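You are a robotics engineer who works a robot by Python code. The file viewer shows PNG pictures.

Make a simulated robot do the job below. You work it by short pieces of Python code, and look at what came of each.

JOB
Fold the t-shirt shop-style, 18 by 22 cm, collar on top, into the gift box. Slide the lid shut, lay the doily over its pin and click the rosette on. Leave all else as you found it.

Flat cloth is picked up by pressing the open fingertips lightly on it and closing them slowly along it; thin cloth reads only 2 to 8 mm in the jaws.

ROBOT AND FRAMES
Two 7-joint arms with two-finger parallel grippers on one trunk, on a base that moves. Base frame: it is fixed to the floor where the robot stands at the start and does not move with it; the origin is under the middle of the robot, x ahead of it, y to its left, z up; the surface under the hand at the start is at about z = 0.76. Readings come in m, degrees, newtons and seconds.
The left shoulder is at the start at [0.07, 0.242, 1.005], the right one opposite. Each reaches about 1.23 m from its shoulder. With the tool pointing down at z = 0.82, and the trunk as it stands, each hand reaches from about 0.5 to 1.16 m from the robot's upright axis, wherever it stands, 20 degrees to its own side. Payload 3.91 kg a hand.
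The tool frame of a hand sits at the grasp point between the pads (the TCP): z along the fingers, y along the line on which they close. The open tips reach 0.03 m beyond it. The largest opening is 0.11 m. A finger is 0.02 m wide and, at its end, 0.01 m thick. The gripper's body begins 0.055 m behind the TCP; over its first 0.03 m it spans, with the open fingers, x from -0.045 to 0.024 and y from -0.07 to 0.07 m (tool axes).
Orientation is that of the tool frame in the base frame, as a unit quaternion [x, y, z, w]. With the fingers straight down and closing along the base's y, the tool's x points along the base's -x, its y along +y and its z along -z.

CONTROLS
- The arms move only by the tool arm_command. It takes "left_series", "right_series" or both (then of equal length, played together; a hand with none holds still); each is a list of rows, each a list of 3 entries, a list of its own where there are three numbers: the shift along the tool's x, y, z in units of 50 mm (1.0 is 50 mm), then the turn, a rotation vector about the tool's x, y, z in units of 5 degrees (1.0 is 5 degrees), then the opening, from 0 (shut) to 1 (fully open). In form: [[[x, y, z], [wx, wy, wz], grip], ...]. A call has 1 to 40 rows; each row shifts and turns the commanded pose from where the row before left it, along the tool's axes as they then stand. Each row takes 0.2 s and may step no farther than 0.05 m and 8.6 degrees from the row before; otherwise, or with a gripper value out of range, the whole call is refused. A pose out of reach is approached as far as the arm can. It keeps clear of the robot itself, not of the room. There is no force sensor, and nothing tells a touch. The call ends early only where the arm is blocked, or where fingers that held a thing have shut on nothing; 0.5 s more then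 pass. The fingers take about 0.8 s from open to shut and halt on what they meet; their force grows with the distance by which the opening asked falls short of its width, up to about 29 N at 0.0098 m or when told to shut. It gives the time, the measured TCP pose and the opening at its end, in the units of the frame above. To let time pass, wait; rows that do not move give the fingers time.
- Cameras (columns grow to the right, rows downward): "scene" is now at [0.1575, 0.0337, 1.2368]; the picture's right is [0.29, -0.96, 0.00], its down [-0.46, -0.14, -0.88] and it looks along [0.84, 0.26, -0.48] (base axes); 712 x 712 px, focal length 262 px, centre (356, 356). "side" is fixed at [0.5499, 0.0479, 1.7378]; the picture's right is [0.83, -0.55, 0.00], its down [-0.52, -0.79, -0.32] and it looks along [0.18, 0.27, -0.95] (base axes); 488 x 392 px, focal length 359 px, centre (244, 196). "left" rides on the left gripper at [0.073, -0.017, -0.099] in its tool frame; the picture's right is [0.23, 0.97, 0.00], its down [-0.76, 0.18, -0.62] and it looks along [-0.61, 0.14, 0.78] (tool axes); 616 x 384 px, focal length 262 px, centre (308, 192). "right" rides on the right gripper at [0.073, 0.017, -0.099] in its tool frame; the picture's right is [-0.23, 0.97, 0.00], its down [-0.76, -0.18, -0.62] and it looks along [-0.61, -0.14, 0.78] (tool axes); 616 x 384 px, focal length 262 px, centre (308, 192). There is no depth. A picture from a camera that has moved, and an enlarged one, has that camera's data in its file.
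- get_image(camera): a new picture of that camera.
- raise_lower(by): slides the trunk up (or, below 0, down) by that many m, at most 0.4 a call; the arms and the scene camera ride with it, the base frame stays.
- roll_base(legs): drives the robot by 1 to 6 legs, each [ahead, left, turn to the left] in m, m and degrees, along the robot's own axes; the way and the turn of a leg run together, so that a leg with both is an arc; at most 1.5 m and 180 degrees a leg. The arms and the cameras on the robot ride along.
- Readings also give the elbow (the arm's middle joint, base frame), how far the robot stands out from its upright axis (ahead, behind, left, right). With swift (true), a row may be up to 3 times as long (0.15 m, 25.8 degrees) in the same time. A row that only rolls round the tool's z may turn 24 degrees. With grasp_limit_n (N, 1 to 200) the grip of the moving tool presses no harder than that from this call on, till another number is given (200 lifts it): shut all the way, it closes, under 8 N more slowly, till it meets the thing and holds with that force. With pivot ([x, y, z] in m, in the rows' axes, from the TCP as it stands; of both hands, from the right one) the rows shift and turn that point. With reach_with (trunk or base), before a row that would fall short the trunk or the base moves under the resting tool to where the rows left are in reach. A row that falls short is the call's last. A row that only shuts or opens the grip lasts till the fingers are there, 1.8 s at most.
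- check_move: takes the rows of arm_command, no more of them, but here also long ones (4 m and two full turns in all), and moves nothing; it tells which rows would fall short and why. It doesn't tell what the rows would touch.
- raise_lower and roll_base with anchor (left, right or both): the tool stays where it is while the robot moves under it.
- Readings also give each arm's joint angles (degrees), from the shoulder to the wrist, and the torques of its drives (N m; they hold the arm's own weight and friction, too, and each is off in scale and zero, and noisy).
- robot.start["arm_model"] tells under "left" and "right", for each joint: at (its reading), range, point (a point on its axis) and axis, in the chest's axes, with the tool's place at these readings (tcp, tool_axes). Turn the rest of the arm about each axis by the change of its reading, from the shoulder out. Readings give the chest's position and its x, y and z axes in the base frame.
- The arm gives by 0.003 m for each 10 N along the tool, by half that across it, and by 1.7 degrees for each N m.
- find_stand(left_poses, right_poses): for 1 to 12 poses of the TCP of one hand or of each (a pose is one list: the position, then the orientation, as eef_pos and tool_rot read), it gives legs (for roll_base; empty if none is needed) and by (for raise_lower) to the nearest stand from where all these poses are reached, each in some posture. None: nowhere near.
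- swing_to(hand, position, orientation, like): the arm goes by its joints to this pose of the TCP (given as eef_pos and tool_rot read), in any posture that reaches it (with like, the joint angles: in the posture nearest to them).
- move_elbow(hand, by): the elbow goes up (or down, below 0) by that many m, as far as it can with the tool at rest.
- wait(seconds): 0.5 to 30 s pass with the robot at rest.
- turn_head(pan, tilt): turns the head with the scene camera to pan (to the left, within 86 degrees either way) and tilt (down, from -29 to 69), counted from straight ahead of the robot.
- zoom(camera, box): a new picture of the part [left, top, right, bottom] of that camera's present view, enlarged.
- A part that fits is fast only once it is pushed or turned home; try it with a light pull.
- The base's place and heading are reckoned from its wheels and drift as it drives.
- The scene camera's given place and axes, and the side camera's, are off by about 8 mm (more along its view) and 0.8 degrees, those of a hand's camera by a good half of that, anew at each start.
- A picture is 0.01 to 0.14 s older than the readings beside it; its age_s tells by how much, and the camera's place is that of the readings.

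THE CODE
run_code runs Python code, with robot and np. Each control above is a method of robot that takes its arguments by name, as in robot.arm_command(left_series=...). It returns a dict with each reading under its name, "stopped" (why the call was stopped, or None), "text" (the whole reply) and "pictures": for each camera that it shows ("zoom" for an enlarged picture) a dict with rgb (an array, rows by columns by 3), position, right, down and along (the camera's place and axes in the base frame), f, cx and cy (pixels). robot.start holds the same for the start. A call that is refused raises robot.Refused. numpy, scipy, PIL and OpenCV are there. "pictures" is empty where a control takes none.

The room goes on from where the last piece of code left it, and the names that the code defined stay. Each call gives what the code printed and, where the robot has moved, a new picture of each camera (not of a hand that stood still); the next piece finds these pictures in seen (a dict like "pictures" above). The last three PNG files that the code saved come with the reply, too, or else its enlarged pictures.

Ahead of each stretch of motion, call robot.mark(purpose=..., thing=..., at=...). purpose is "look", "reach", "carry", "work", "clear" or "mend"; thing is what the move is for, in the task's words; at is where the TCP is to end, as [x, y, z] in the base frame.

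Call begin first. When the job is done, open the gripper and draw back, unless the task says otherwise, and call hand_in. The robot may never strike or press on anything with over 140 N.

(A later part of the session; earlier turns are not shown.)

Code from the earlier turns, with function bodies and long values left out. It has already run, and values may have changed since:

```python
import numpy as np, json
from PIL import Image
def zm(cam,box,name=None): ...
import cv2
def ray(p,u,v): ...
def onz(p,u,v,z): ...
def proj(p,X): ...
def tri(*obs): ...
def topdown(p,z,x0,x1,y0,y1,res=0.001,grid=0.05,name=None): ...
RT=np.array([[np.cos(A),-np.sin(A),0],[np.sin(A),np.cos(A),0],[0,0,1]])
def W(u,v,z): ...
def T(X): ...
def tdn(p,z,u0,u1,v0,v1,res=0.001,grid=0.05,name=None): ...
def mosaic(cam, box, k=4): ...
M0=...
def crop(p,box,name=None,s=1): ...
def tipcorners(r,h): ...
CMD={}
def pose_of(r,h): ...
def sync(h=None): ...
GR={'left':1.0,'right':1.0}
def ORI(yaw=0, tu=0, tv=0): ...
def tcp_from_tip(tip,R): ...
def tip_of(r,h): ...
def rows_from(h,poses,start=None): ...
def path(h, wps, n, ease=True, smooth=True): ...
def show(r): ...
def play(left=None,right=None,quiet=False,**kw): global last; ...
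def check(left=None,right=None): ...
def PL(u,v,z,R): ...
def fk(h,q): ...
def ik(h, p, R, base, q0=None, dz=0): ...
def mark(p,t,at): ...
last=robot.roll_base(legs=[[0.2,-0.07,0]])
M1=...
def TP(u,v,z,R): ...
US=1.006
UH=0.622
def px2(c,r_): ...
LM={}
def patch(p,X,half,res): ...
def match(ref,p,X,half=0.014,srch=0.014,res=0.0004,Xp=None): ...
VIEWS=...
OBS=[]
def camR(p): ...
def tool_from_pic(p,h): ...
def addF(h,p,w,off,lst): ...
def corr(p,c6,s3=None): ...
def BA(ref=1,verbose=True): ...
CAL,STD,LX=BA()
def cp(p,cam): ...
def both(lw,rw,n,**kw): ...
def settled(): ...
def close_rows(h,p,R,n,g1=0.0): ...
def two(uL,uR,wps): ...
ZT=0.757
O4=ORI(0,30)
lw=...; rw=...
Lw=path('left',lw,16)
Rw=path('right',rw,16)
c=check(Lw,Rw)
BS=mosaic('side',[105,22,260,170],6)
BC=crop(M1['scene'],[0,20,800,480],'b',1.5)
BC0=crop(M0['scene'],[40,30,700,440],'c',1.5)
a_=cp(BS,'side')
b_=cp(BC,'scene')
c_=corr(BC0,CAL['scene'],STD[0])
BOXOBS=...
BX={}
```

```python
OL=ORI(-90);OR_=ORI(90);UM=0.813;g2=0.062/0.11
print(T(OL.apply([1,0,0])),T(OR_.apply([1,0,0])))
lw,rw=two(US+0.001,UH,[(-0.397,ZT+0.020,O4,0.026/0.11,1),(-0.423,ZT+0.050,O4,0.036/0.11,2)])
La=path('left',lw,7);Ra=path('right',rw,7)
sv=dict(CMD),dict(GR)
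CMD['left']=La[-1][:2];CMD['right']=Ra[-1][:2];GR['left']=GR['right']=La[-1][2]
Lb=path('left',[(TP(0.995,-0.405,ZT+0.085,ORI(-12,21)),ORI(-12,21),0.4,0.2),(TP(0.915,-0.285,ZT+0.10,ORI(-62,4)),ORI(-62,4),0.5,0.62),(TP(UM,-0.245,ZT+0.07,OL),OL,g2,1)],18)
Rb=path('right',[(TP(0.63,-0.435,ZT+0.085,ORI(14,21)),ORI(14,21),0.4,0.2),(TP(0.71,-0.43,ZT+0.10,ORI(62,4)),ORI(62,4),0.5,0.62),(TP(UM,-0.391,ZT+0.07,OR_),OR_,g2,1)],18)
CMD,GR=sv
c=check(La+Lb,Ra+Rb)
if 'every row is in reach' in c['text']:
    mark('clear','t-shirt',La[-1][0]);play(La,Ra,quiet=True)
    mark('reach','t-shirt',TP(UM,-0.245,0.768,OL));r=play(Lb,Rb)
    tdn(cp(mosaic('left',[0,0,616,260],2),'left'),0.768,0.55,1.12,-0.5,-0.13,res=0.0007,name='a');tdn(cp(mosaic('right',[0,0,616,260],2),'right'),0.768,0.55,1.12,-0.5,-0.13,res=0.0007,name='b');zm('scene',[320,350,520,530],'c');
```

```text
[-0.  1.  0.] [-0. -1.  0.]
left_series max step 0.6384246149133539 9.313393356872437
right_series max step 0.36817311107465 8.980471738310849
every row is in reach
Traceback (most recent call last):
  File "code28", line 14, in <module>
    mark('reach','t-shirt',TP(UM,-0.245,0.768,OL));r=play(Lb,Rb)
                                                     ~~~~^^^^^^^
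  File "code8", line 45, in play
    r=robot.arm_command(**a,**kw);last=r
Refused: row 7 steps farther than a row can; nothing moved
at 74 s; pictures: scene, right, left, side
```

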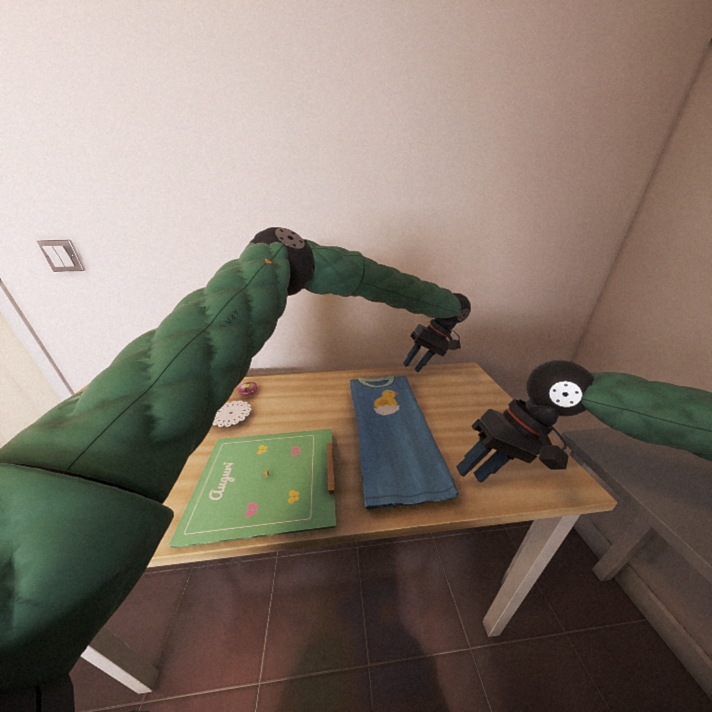

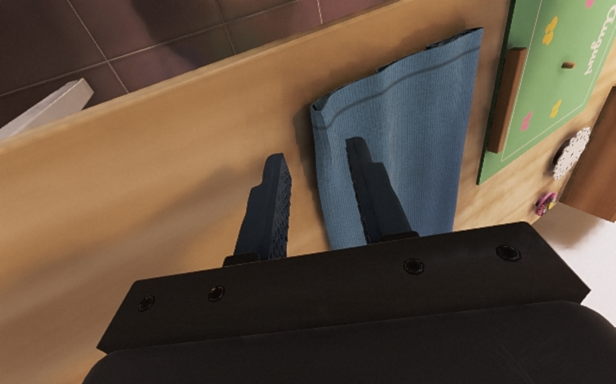

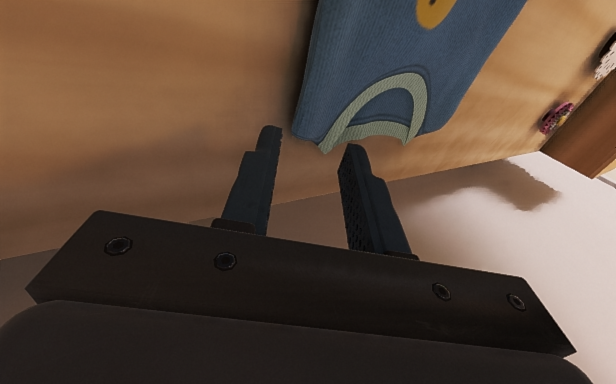

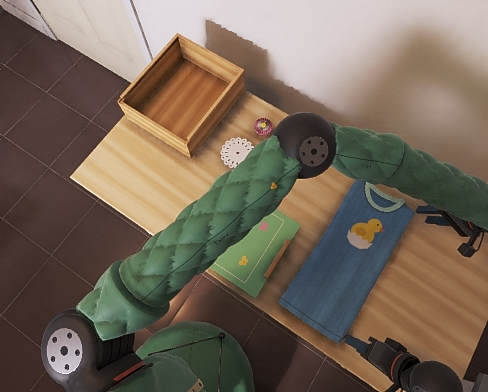

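```python
MS=mosaic('side',[260,150,460,380],3);tdn(cp(MS,'side'),0.766,0.55,1.12,-0.5,-0.13,res=0.0007,grid=0.02,name='a')
MC=mosaic('scene',[330,360,480,520],5);tdn(cp(MC,'scene'),0.766,0.55,1.12,-0.5,-0.13,res=0.0007,grid=0.02,name='b');Image.fromarray(MC['rgb']).save('c.png')
```

```text
at 74 s; pictures: a.png, b.png, c.png
```

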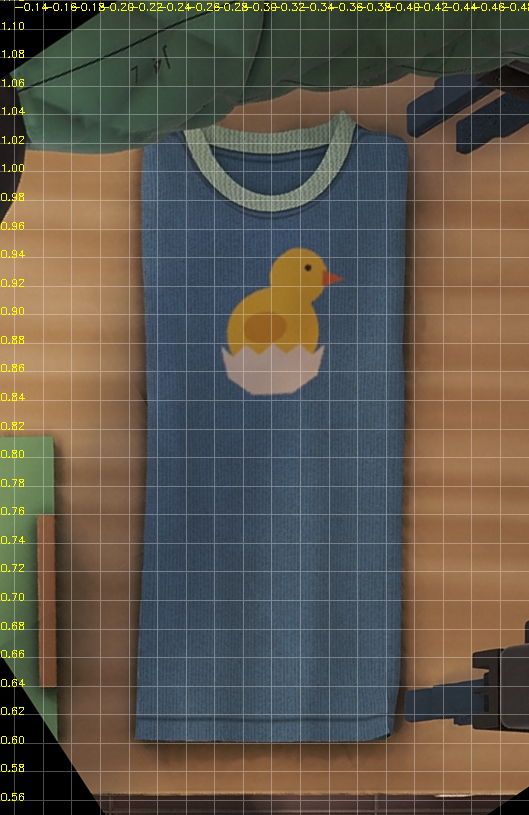

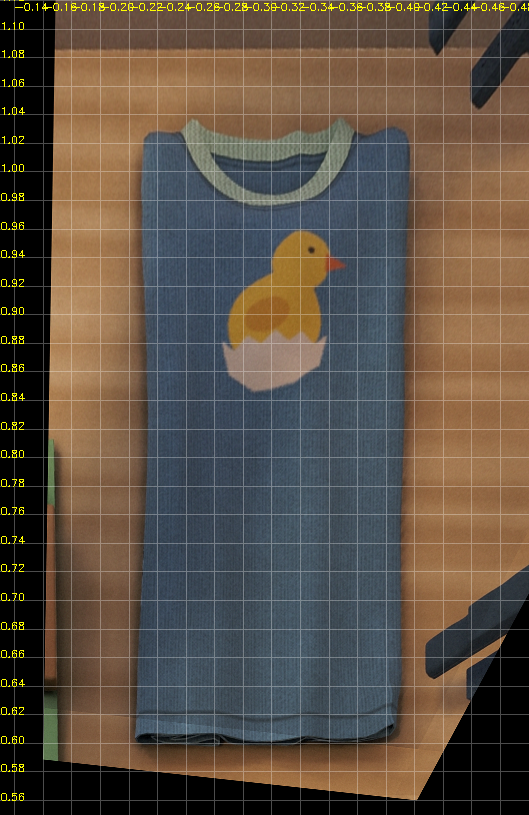

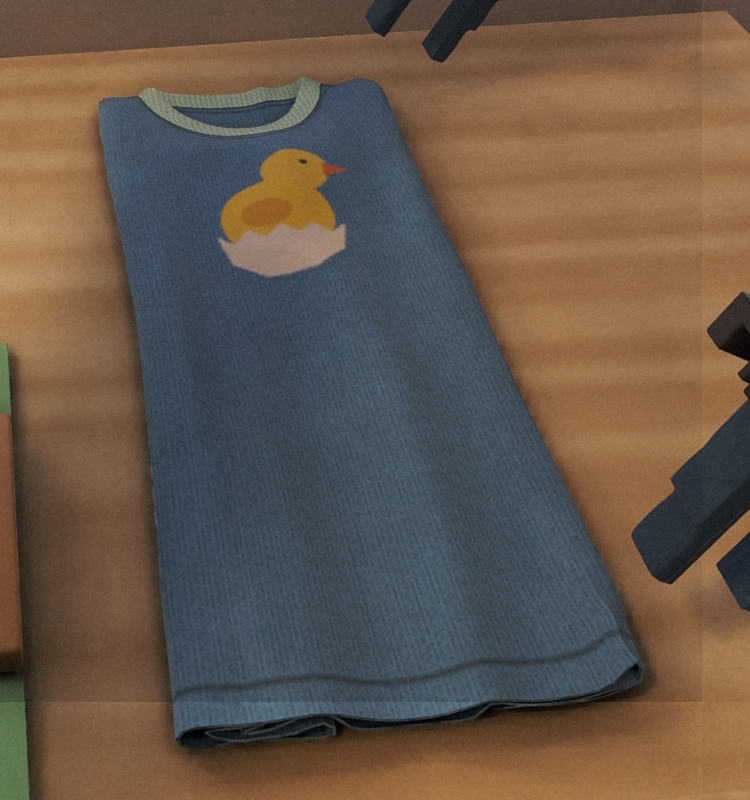

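```python
VA,VB=-0.249,-0.394
Lb=path('left',[(TP(0.995,-0.405,ZT+0.085,ORI(-12,21)),ORI(-12,21),0.4,0.16),(TP(0.915,-0.285,ZT+0.10,ORI(-62,4)),ORI(-62,4),0.5,0.55),(TP(UM+0.005,VA,ZT+0.06,OL),OL,g2,0.85),(TP(UM+0.001,VA,0.772,OL),OL,g2,1)],24)
Rb=path('right',[(TP(0.63,-0.435,ZT+0.085,ORI(14,21)),ORI(14,21),0.4,0.16),(TP(0.71,-0.43,ZT+0.10,ORI(62,4)),ORI(62,4),0.5,0.55),(TP(UM-0.003,VB,ZT+0.06,OR_),OR_,g2,0.85),(TP(UM+0.0015,VB,0.773,OR_),OR_,g2,1)],24)
c=check(Lb,Rb)
if 'every row is in reach' in c['text']:
    mark('reach','t-shirt',TP(UM,VA,0.768,OL));r=play(Lb,Rb)
    r=both([(TP(UM+0.001,VA,0.764,OL),OL,g2)],[(TP(UM+0.0015,VB,0.765,OR_),OR_,g2)],2)
    zm('left',[200,80,440,230],'a');zm('right',[200,80,440,230],'b');zm('scene',[340,380,460,480],'c');
```

```text
left_series max step 0.5011118835248408 7.534100115208115
right_series max step 0.501042607114026 7.26478207948817
every row is in reach
left tip(u,v,z) [ 0.8137 -0.2493  0.7736] w 0.0616 err mm [-0.4 -0.3  1.6] deg 0.16 tq [26.87, -5.55, 15.48, -3.89, -0.12, 0.1, -0.15]
right tip(u,v,z) [ 0.8132 -0.3939  0.7739] w 0.0614 err mm [-1.3  0.1  0.9] deg 0.08 tq [56.2, -1.64, 24.33, 4.17, 0.08, 0.44, -0.18]
t 80.1 stopped None
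left tip(u,v,z) [ 0.8125 -0.2492  0.7666] w 0.0614 err mm [-1.6 -0.1  2.6] deg 0.16 tq [25.69, -5.53, 14.76, -4.08, -0.18, 0.07, -0.13]
right tip(u,v,z) [ 0.8133 -0.3941  0.7666] w 0.0614 err mm [-1.2 -0.1  1.6] deg 0.08 tq [56.37, -3.93, 22.25, 6.13, -0.1, 0.74, -0.29]
t 80.9 stopped None
at 81 s; pictures: scene, right, left, side, a.png, b.png, c.png
```

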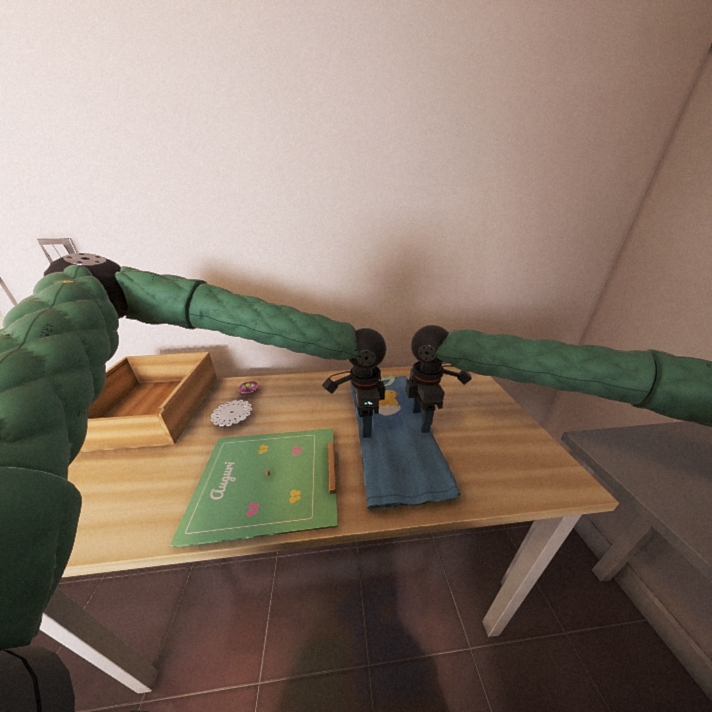

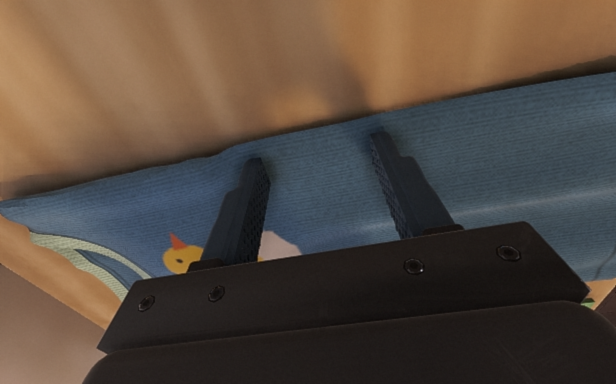

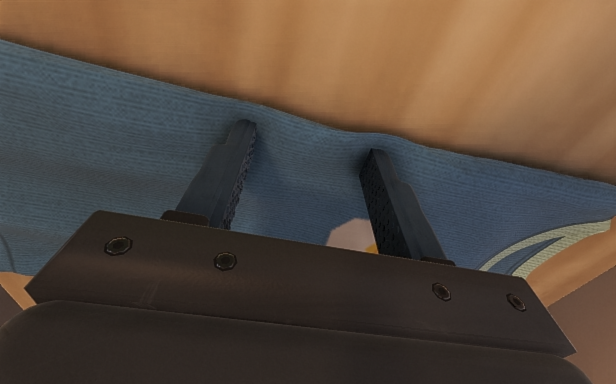

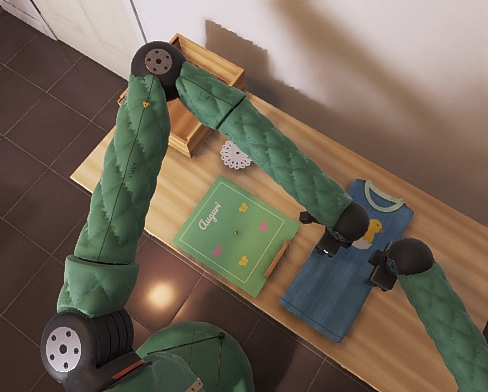

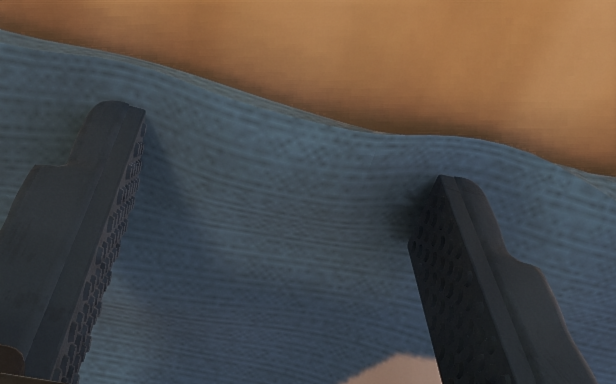

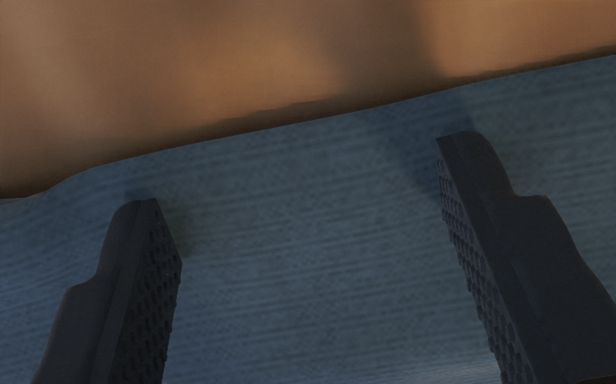

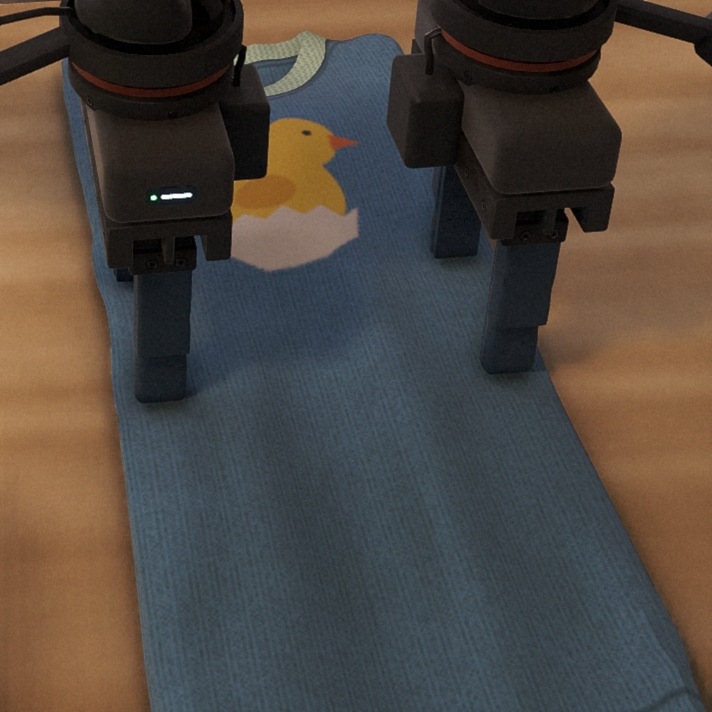

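```python
mark('work','t-shirt',TP(UM,VA,0.766,OL))
r=play(close_rows('left',TP(UM+0.001,VA,0.7632,OL),OL,14),close_rows('right',TP(UM+0.0015,VB,0.7639,OR_),OR_,14))
zm('left',[200,80,440,230],'a');zm('right',[200,80,440,230],'b');zm('scene',[330,370,480,520],'c');
```

```text
left tip(u,v,z) [ 0.8128 -0.2495  0.7662] w 0.0082 err mm [-1.2 -0.4  3. ] deg 0.24 tq [25.21, -5.46, 13.52, -4.03, -0.17, -0.1, -0.16]
right tip(u,v,z) [ 0.8129 -0.3939  0.7659] w 0.0084 err mm [-1.7  0.1  2. ] deg 0.24 tq [53.69, -2.4, 20.98, 5.29, -0.38, 0.48, -0.22]
t 109.7 stopped None
at 110 s; pictures: scene, right, left, side, a.png, b.png, c.png
```

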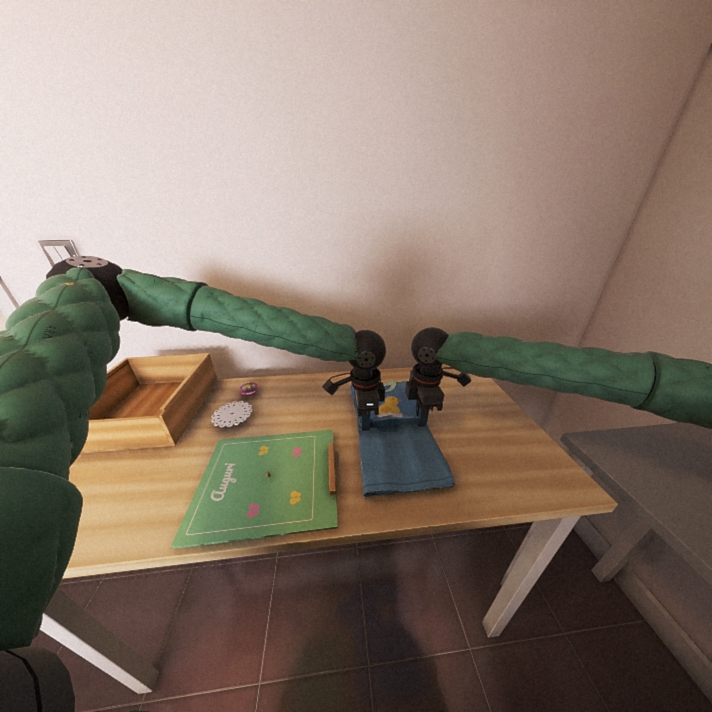

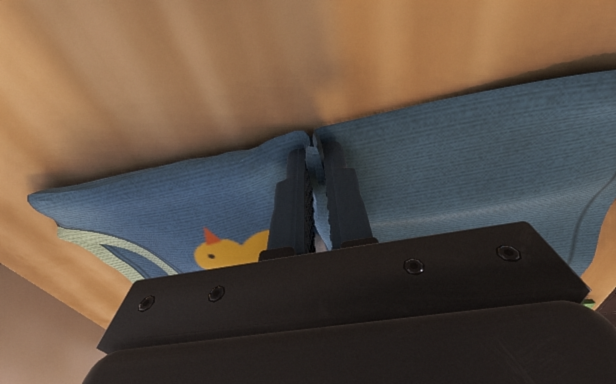

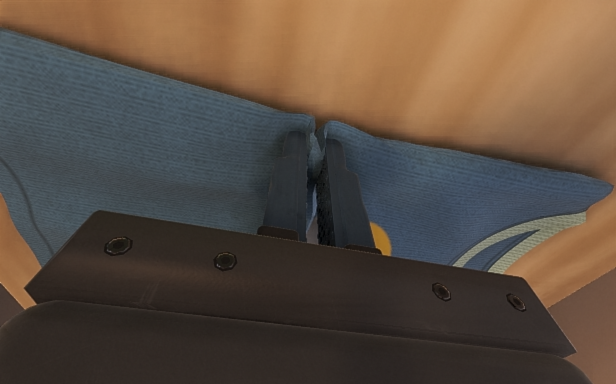

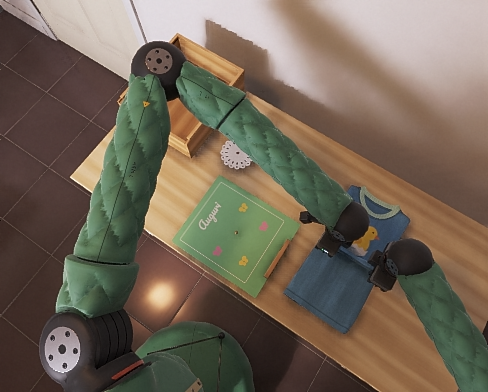

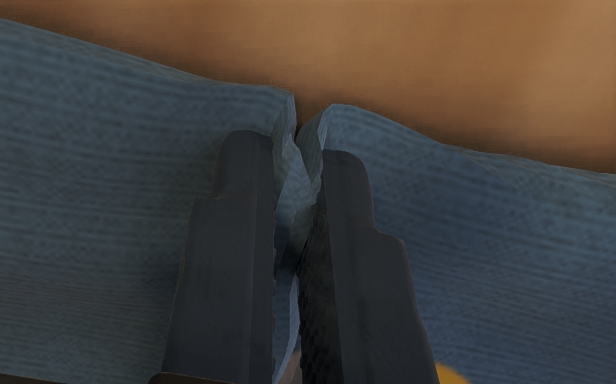

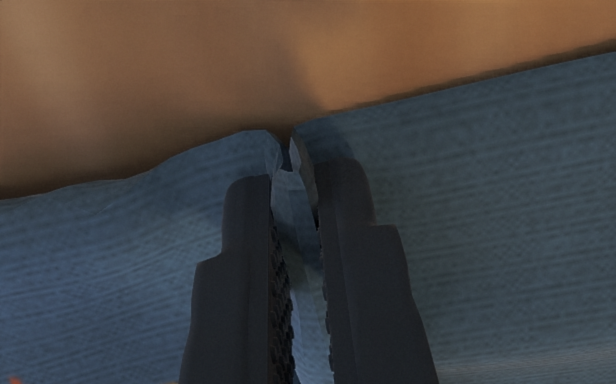

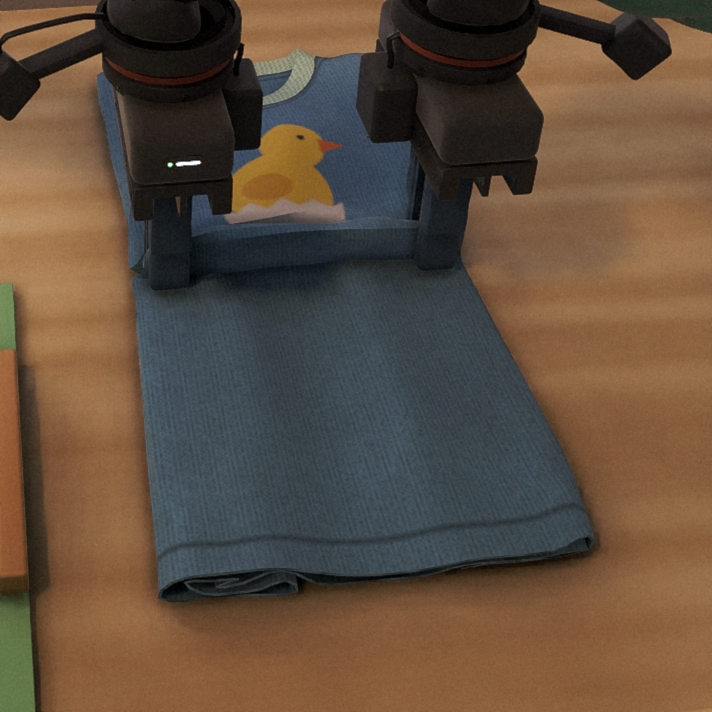

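```python
qL=last['left_joint angles'];qR=last['right_joint angles'];print(qL,qR,last['chest position'],last['robot x, y, heading'])
for dz in(0,0.13):
  for base in[(0.15,0.20,0)]:
    print(base,dz)
    for nm,h,u,v,z,R,q0 in[('carry','left',0.81,0.36,1.095,ORI(-67),qL),('carry','right',0.84,0.22,1.095,ORI(113),qR),('hi','left',1.04,0.405,1.095,OL,qL),('hi','right',1.04,0.26,1.095,OR_,qR),('lo','left',0.87,0.405,0.79,OL,qL),('lo','right',0.87,0.26,0.79,OR_,qR),
        ('handle','right',0.70,-0.163,0.765,ORI(0),qR),('handle180','right',0.70,-0.163,0.765,ORI(180),qR),('slide0','right',0.53,0.332,0.86,ORI(-90),qR),('slide1','right',0.81,0.332,0.86,ORI(-90),qR),('slide0b','right',0.53,0.332,0.86,ORI(90),qR),('slide1b','right',0.81,0.332,0.86,ORI(90),qR),('ros','right',1.02,0.09,0.765,ORI(0),qR),('pin','right',0.95,0.332,0.86,ORI(0),qR),('doilyL','left',0.89,0.1,0.765,ORI(0),qL),('pinL','left',0.95,0.332,0.86,ORI(0),qL)]:
        q,e,pts=ik(h,TP(u,v,z,R),R,base,q0,dz);print('  ',nm,h,np.round(q),round(e,1),'elbow',np.round(pts[3],2))
```

```text
[110.0, 44.7, -115.5, 121.7, 95.9, -73.0, 5.6] [90.7, 28.4, -92.5, 108.0, 89.3, -87.3, -33.1] [0.2114, -0.0692, 1.0079] [0.2022, -0.0677, 0.1]
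(0.15, 0.2, 0) 0
   carry left [ 127.   43. -102.  108.  120.  -95.   -4.] 0.0 elbow [0.56 0.79 1.25]
   carry right [ 108.   25.  -80.   98.  110. -105.  -36.] 0.0 elbow [ 0.7  -0.24  1.17]
   hi left [ 117.   32. -102.   74.  112.  -99.  -49.] 0.0 elbow [0.65 0.7  1.22]
   hi right [ 107.   11.  -84.   63.  102. -106.  -36.] 0.0 elbow [ 0.73 -0.11  1.17]
   lo left [ 109.   46. -114.  111.   99.  -76.  -29.] 0.0 elbow [0.6  0.81 1.12]
   lo right [ 91.  23. -92. 101.  92. -89. -12.] 0.0 elbow [ 0.73 -0.22  1.02]
   handle right [ 90.  75. -93. 132.  88. -88.  56.] 0.0 elbow [ 0.39 -0.56  1.  ]
   handle180 right [  91.   75.  -94.  132.   88.  -88. -124.] 0.0 elbow [ 0.39 -0.56  1.  ]
   slide0 right [  91.   11.  -81.  132.   97.  -96. -149.] 0.0 elbow [ 0.76 -0.11  1.03]
   slide1 right [  91.   16.  -83.  106.   90.  -97. -169.] 38.0 elbow [ 0.75 -0.16  1.02]
   slide0b right [101.  12. -88. 132. 101. -86.  30.] 0.0 elbow [ 0.75 -0.12  1.11]
   slide1b right [ 96.  17. -89. 103.  97. -91.  -3.] 0.0 elbow [ 0.74 -0.16  1.07]
   ros right [ 90.  32. -93.  86.  90. -88.  54.] 0.0 elbow [ 0.7  -0.29  1.01]
   pin right [ 97.  13. -93.  84.  98. -90.  71.] 0.0 elbow [ 0.75 -0.13  1.08]
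   doilyL left [ 107.   14. -114.   96.  106.  -69.   75.] 0.0 elbow [0.73 0.54 1.15]
   pinL left [ 114.   34. -116.   97.  109.  -76.   56.] 0.0 elbow [0.65 0.72 1.19]
(0.15, 0.2, 0) 0.13
   carry left [ 120.   45. -107.  115.  112.  -86.   -1.] 0.0 elbow [0.57 0.8  1.34]
   carry right [101.  27. -85. 104. 103. -98. -34.] 0.0 elbow [ 0.71 -0.26  1.24]
   hi left [ 111.   35. -106.   81.  108.  -90.  -47.] 0.0 elbow [0.65 0.72 1.3 ]
   hi right [100.  14. -87.  70.  98. -99. -32.] 0.0 elbow [ 0.74 -0.14  1.24]
   lo left [ 101.   44. -119.  109.   91.  -67.  -27.] 0.0 elbow [0.62 0.8  1.2 ]
   lo right [ 83.  23. -96. 100.  83. -83. -12.] 0.0 elbow [ 0.73 -0.22  1.08]
   handle right [ 79.  74. -98. 129.  76. -78.  57.] 0.0 elbow [ 0.4  -0.55  1.09]
   handle180 right [  85.   73. -105.  129.   77.  -77. -123.] 0.0 elbow [ 0.41 -0.55  1.11]
   slide0 right [  91.   11.  -98.  132.   85.  -83. -148.] 0.0 elbow [ 0.76 -0.11  1.14]
   slide1 right [ 102.   14. -110.  107.   90.  -71. -169.] 33.8 elbow [ 0.74 -0.14  1.23]
   slide0b right [ 85.  12. -94. 132.  83. -89.  31.] 0.0 elbow [ 0.76 -0.11  1.09]
   slide1b right [ 87.  17. -94. 104.  87. -86.  -3.] 0.0 elbow [ 0.75 -0.16  1.11]
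   ros right [ 81.  31. -93.  84.  83. -82.  54.] 0.0 elbow [ 0.7  -0.29  1.06]
   pin right [ 87.  13. -93.  84.  88. -87.  71.] 0.0 elbow [ 0.75 -0.13  1.11]
   doilyL left [  97.   14. -116.   93.   96.  -66.   77.] 0.0 elbow [0.75 0.54 1.19]
   pinL left [ 105.   34. -118.   98.  101.  -70.   59.] 0.0 elbow [0.67 0.72 1.25]
at 110 s; pictures: none, as the robot has not moved
```

```python
mark('carry','t-shirt',TP(UM,VA,1.095,OL))
r=both([(TP(UM+0.001,VA+0.001,0.965,OL),OL,0)],[(TP(UM+0.0015,VB-0.001,0.966,OR_),OR_,0)],12)
def rebase(fn,**kw):
    # a move of base or trunk: the hands ride along, and so does my record of their commanded poses
    global last
    old={h:(pose_of(last,h),CMD[h]) for h in CMD}
    last=fn(**kw)
    for h,((p0,R0),(c,C)) in old.items():
        p1,R1=pose_of(last,h);D=R1*R0.inv();CMD[h]=(p1+D.apply(c-p0),D*C)
    print(last['robot x, y, heading'],last['chest position']);show(last);return last
r=rebase(robot.raise_lower,by=0.13)
zm('scene',[310,340,490,520],'a');zm('left',[150,40,470,240],'b');zm('right',[150,40,470,240],'c');
```

```text
left tip(u,v,z) [ 0.8132 -0.2485  0.9665] w 0.0082 err mm [-0.8 -0.5  1.5] deg 0.01 tq [25.08, -8.77, 15.54, -10.24, -0.12, -0.01, -0.15]
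right tip(u,v,z) [ 0.8126 -0.3957  0.9668] w 0.0082 err mm [-1.9 -0.6  0.8] deg 0.29 tq [57.76, -5.61, 21.69, 3.91, -0.05, 0.71, 0.13]
t 112.6 stopped None
[0.2021, -0.0677, 0.1] [0.2134, -0.0689, 1.1337]
left tip(u,v,z) [ 0.814  -0.249   1.0957] w 0.0082 err mm [-0.8 -0.5  1.5] deg 0.01 tq [25.45, -9.03, 16.02, -10.03, -0.03, -0.03, -0.09]
right tip(u,v,z) [ 0.8139 -0.3957  1.0962] w 0.0082 err mm [-1.9 -0.6  0.8] deg 0.29 tq [56.62, -4.51, 22.35, 1.14, 0.06, 0.68, -0.42]
t 114.8 stopped None
at 116 s; pictures: scene, right, left, side, a.png, b.png, c.png
```

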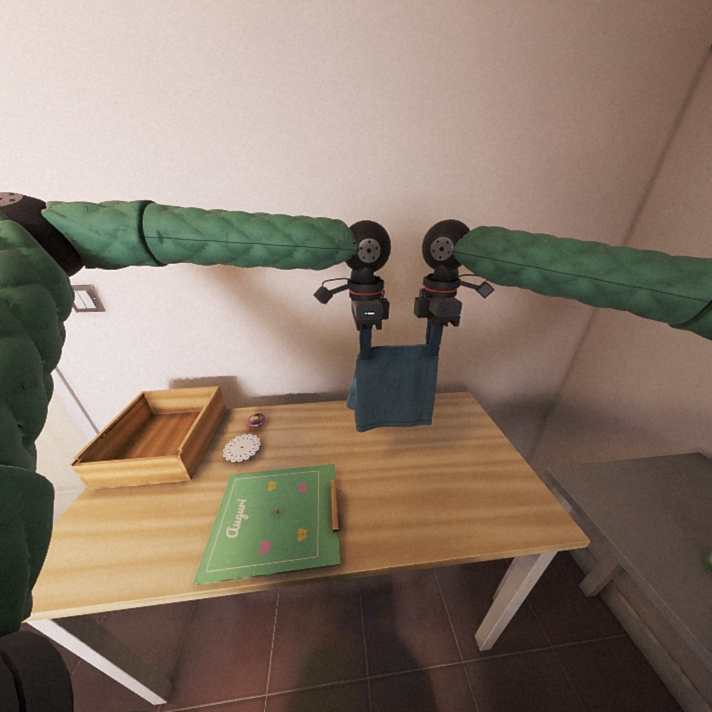

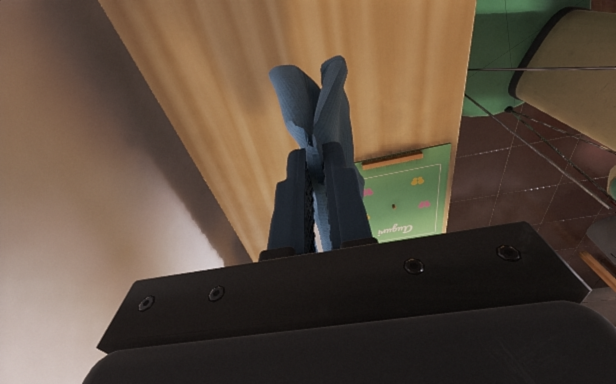

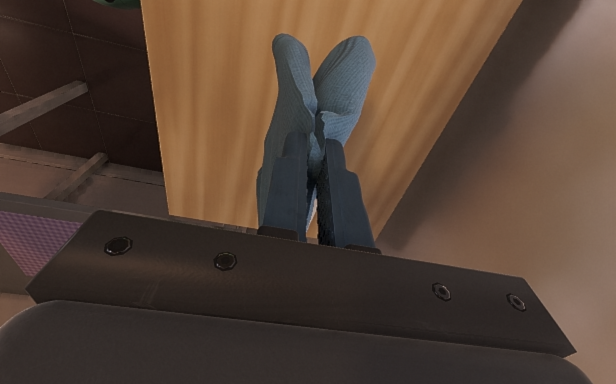

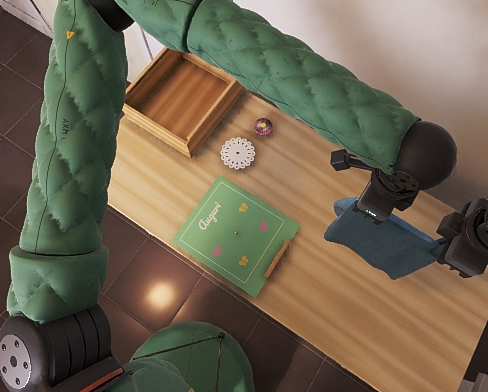

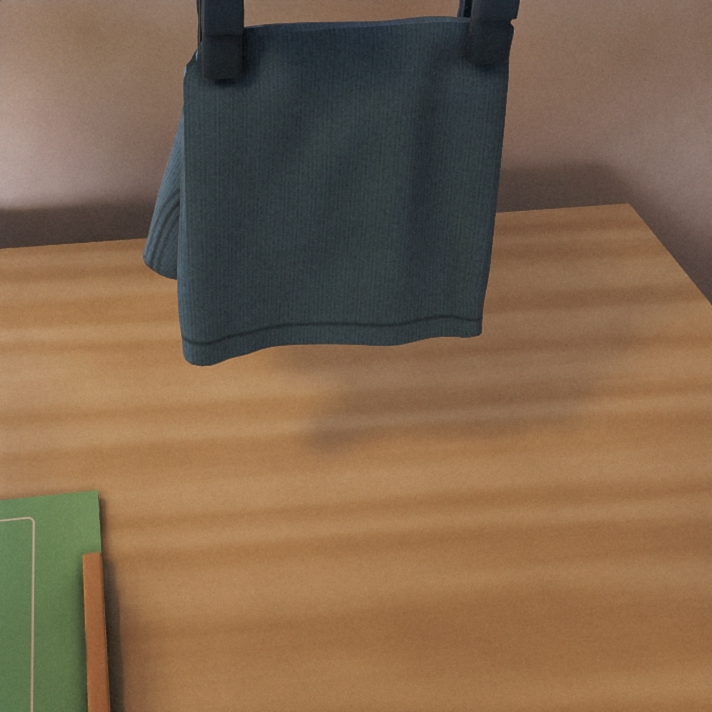

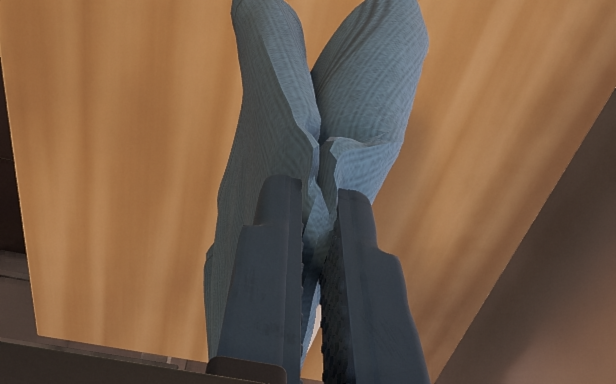

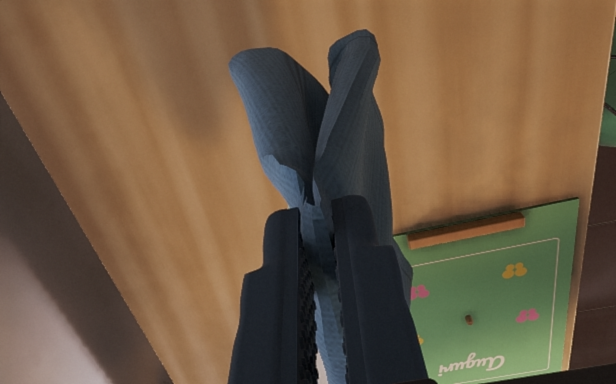

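```python
pl=cp(zm('left',[220,10,420,135],'a'),'left');pr=cp(zm('right',[220,30,420,155]),'right');ps=cp(zm('scene',[335,335,445,445],'b'),'scene');pd=cp(zm('side',[310,180,450,292],'c'),'side')
def elev(p,u,v0,v1,z0,z1,res=0.0005,name=None):
    vs=np.arange(v1,v0,-res);zs=np.arange(z1,z0,-res);Z,V=np.meshgrid(zs,vs,indexing='ij')
    uv=proj(p,np.stack([0*V+u,V,Z],-1)@RT.T).astype(np.float32)
    im=cv2.remap(p['rgb'],uv[...,0]-.5,uv[...,1]-.5,cv2.INTER_CUBIC).copy()
    for v in np.arange(np.ceil(v0/.02)*.02,v1,.02):
        c=int((v1-v)/res);cv2.line(im,(c,0),(c,im.shape[0]),(200,200,200),1);cv2.putText(im,f'{v:.2f}',(c,10),0,0.3,(255,255,0),1)
    for z in np.arange(np.ceil(z0/.02)*.02,z1,.02):
        c=int((z1-z)/res);cv2.line(im,(0,c),(im.shape[1],c),(200,200,200),1);cv2.putText(im,f'{z:.2f}',(0,c),0,0.3,(255,255,0),1)
    if name: Image.fromarray(im).save(name+'.png')
    return im
Image.fromarray(np.hstack([elev(ps,0.80,-0.46,-0.18,0.86,1.14),elev(ps,0.845,-0.46,-0.18,0.86,1.14)])).save('b.png')
```

```text
at 116 s; pictures: a.png, c.png, b.png
```

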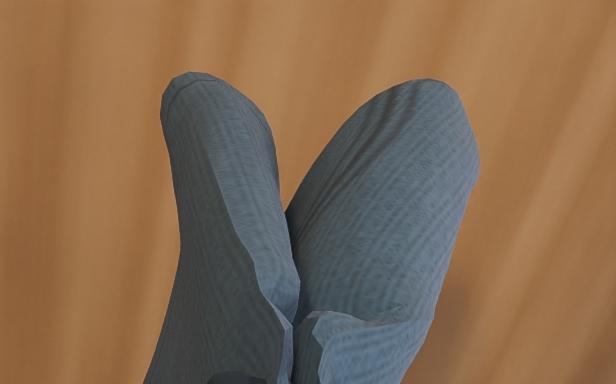

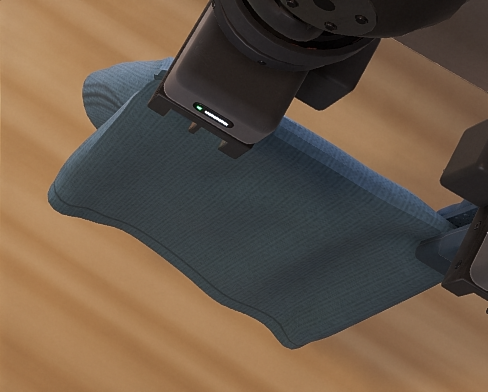

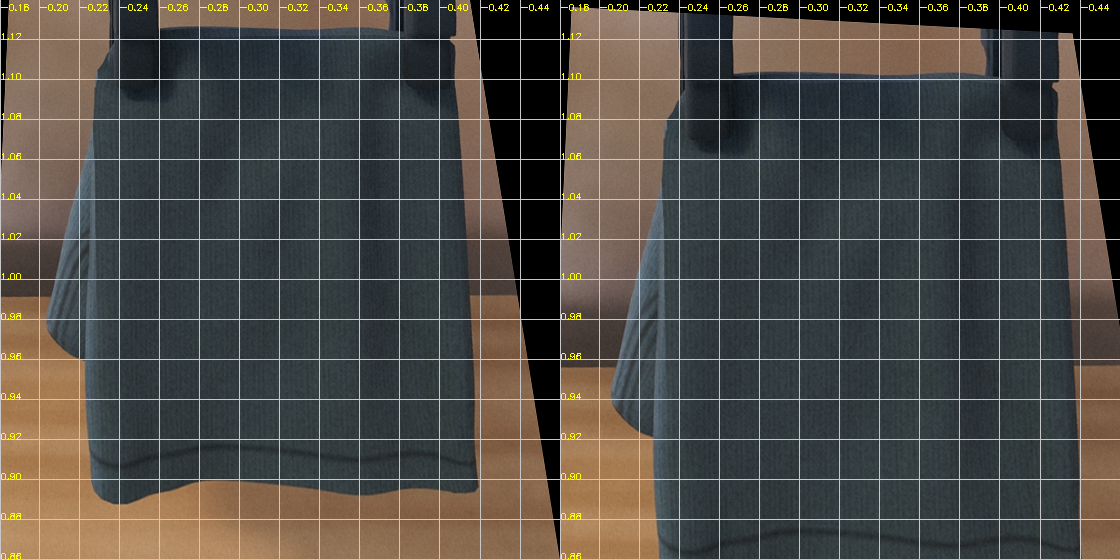

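```python
for z in(0.91,0.93,0.95):
    print(z,'left loop',T(onz(pl,425,80,z)),T(onz(pl,480,160,z)),'left hem',T(onz(pl,190,72,z)))
print(tri((pl,430,80),(pd,86,85),(ps,*proj(ps,W(0.845,-0.205,0.94))))[0]@RT)
Image.fromarray(pr['rgb']).save('a.png')
Image.fromarray(np.hstack([tdn(pl,0.925,0.74,0.92,-0.33,-0.17,res=0.0004,grid=0.02),tdn(pr,0.925,0.74,0.92,-0.48,-0.32,res=0.0004,grid=0.02)])).save('b.png')
```

```text
0.91 left loop [ 0.8539 -0.2103  0.91  ] [ 0.8817 -0.2291  0.91  ] left hem [ 0.7764 -0.2267  0.91  ]
0.93 left loop [ 0.8501 -0.2082  0.93  ] [ 0.8761 -0.2258  0.93  ] left hem [ 0.7775 -0.2236  0.93  ]
0.95 left loop [ 0.8462 -0.2062  0.95  ] [ 0.8705 -0.2225  0.95  ] left hem [ 0.7786 -0.2205  0.95  ]
[ 0.8506 -0.2067  0.9356]
at 116 s; pictures: a.png, b.png
```

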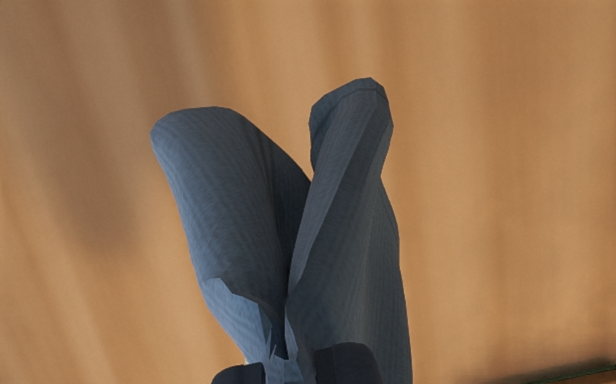

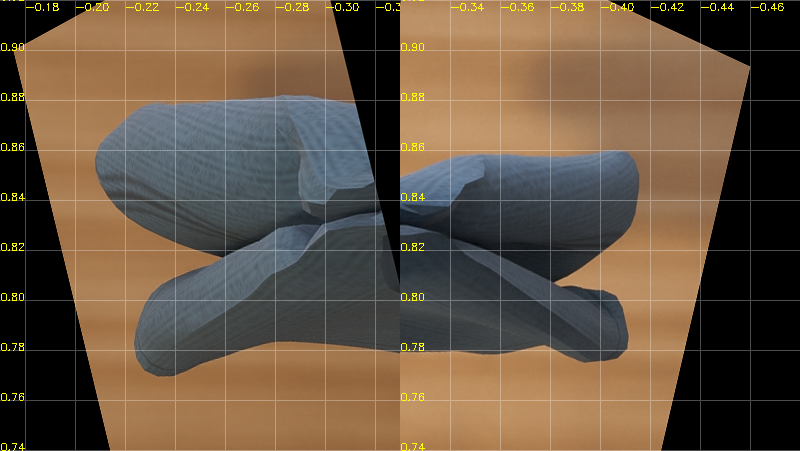

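```python
mark('carry','t-shirt',TP(0.80,0.35,1.095,OL))
r=rebase(robot.roll_base,legs=[[-0.085,0.333,22.5]])
print(T([*r['robot x, y, heading'][:2],0]))
```

```text
[0.054, 0.2409, 23.0] [0.0621, 0.2485, 1.1338]
left tip(u,v,z) [0.7849 0.3615 1.0962] w 0.0082 err mm [-0.6 -0.8  1.5] deg 0.01 tq [24.98, -9.19, 15.58, -11.08, -0.05, -0.04, 0.06]
right tip(u,v,z) [0.8422 0.2264 1.0973] w 0.0082 err mm [-1.5 -1.3  0.8] deg 0.29 tq [55.57, -3.48, 20.24, 0.98, -0.17, 0.97, -0.62]
t 118.7 stopped None
[0.1424 0.2016 0.    ]
at 119 s; pictures: scene, right, left, side
```

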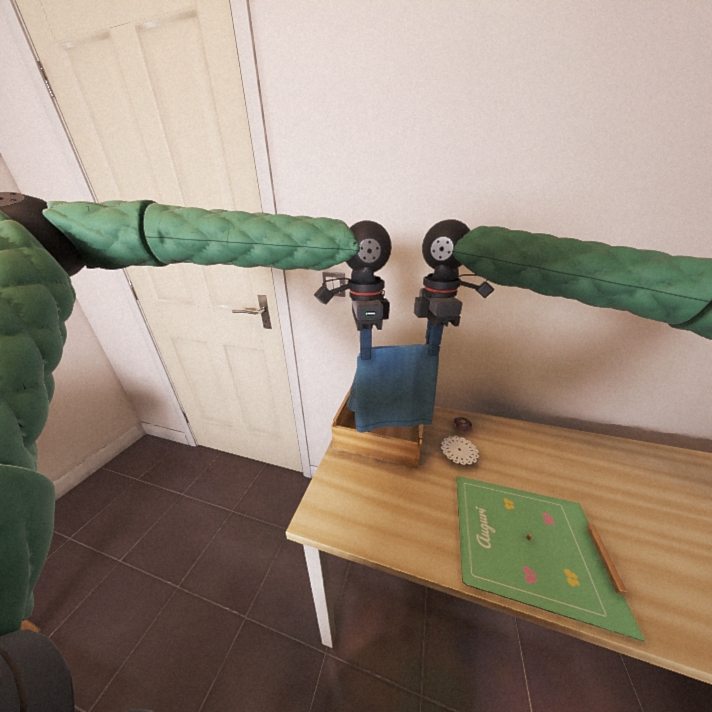

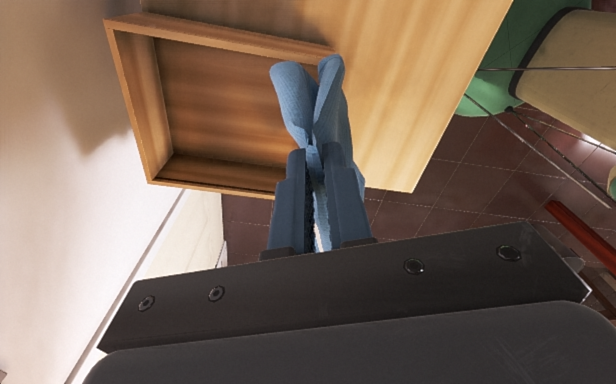

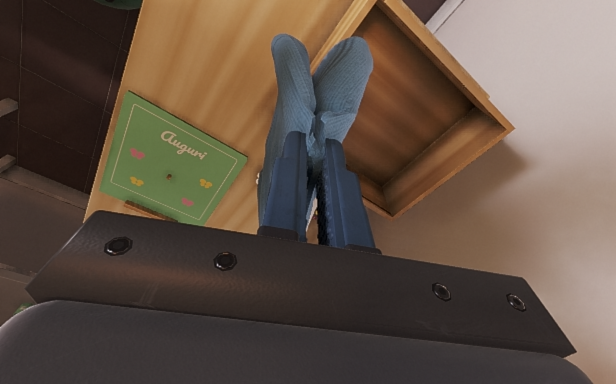

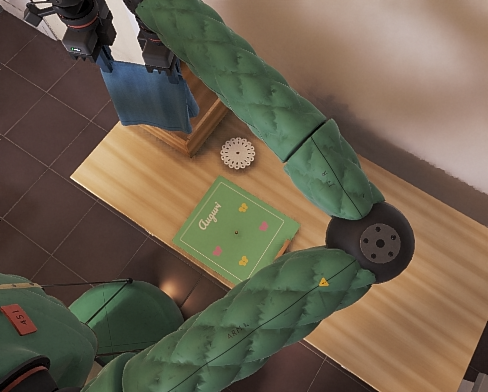

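```python
M3={'scene':mosaic('scene',[310,260,660,650],4),'left':mosaic('left',[60,0,540,240],4),'right':mosaic('right',[80,0,420,210],4)}
for n in LM:
    if n in LX: pass
REF=cp(M1['side'],'side')
def addview(cam,st,p,names,thr=0.75,S=None,srch=0.014):
    k=len(VIEWS);VIEWS.append((cam,st,p));s=''
    pc=corr(p,CAL[cam],S)
    for n in names:
        m=match(REF,pc,LX[n],srch=srch)
        if m and m[1]>thr: OBS.append((n,k,m[0]));s+=f' {n}:{m[1]:.2f}'
    print(cam,s);return k
names=[n for n in LX if n.startswith('lid') or n=='doily']
k3s=addview('scene',2,M3['scene'],names);k3l=addview('left',2,M3['left'],names)
Image.fromarray(M3['right']['rgb']).save('a.png');Image.fromarray(M3['left']['rgb'][:,1100:]).save('b.png');Image.fromarray(M3['scene']['rgb'][:900,:700]).save('c.png')
```

```text
scene  lid_f1:0.95 lid_f2:0.96 lid_f3:0.96 lid_f4:0.96 lid_c1:0.95 lid_c2:0.96 lid_c3:0.94 lid_c4:0.98 lid_t1:0.98 lid_t2:0.98 doily:0.99
left  lid_f1:0.96 lid_f2:0.97 lid_f3:0.96 lid_f4:0.96 lid_c1:0.97 lid_c2:0.96 lid_c3:0.97 lid_c4:0.98 lid_t1:0.98 lid_t2:0.98
at 119 s; pictures: a.png, b.png, c.png
```

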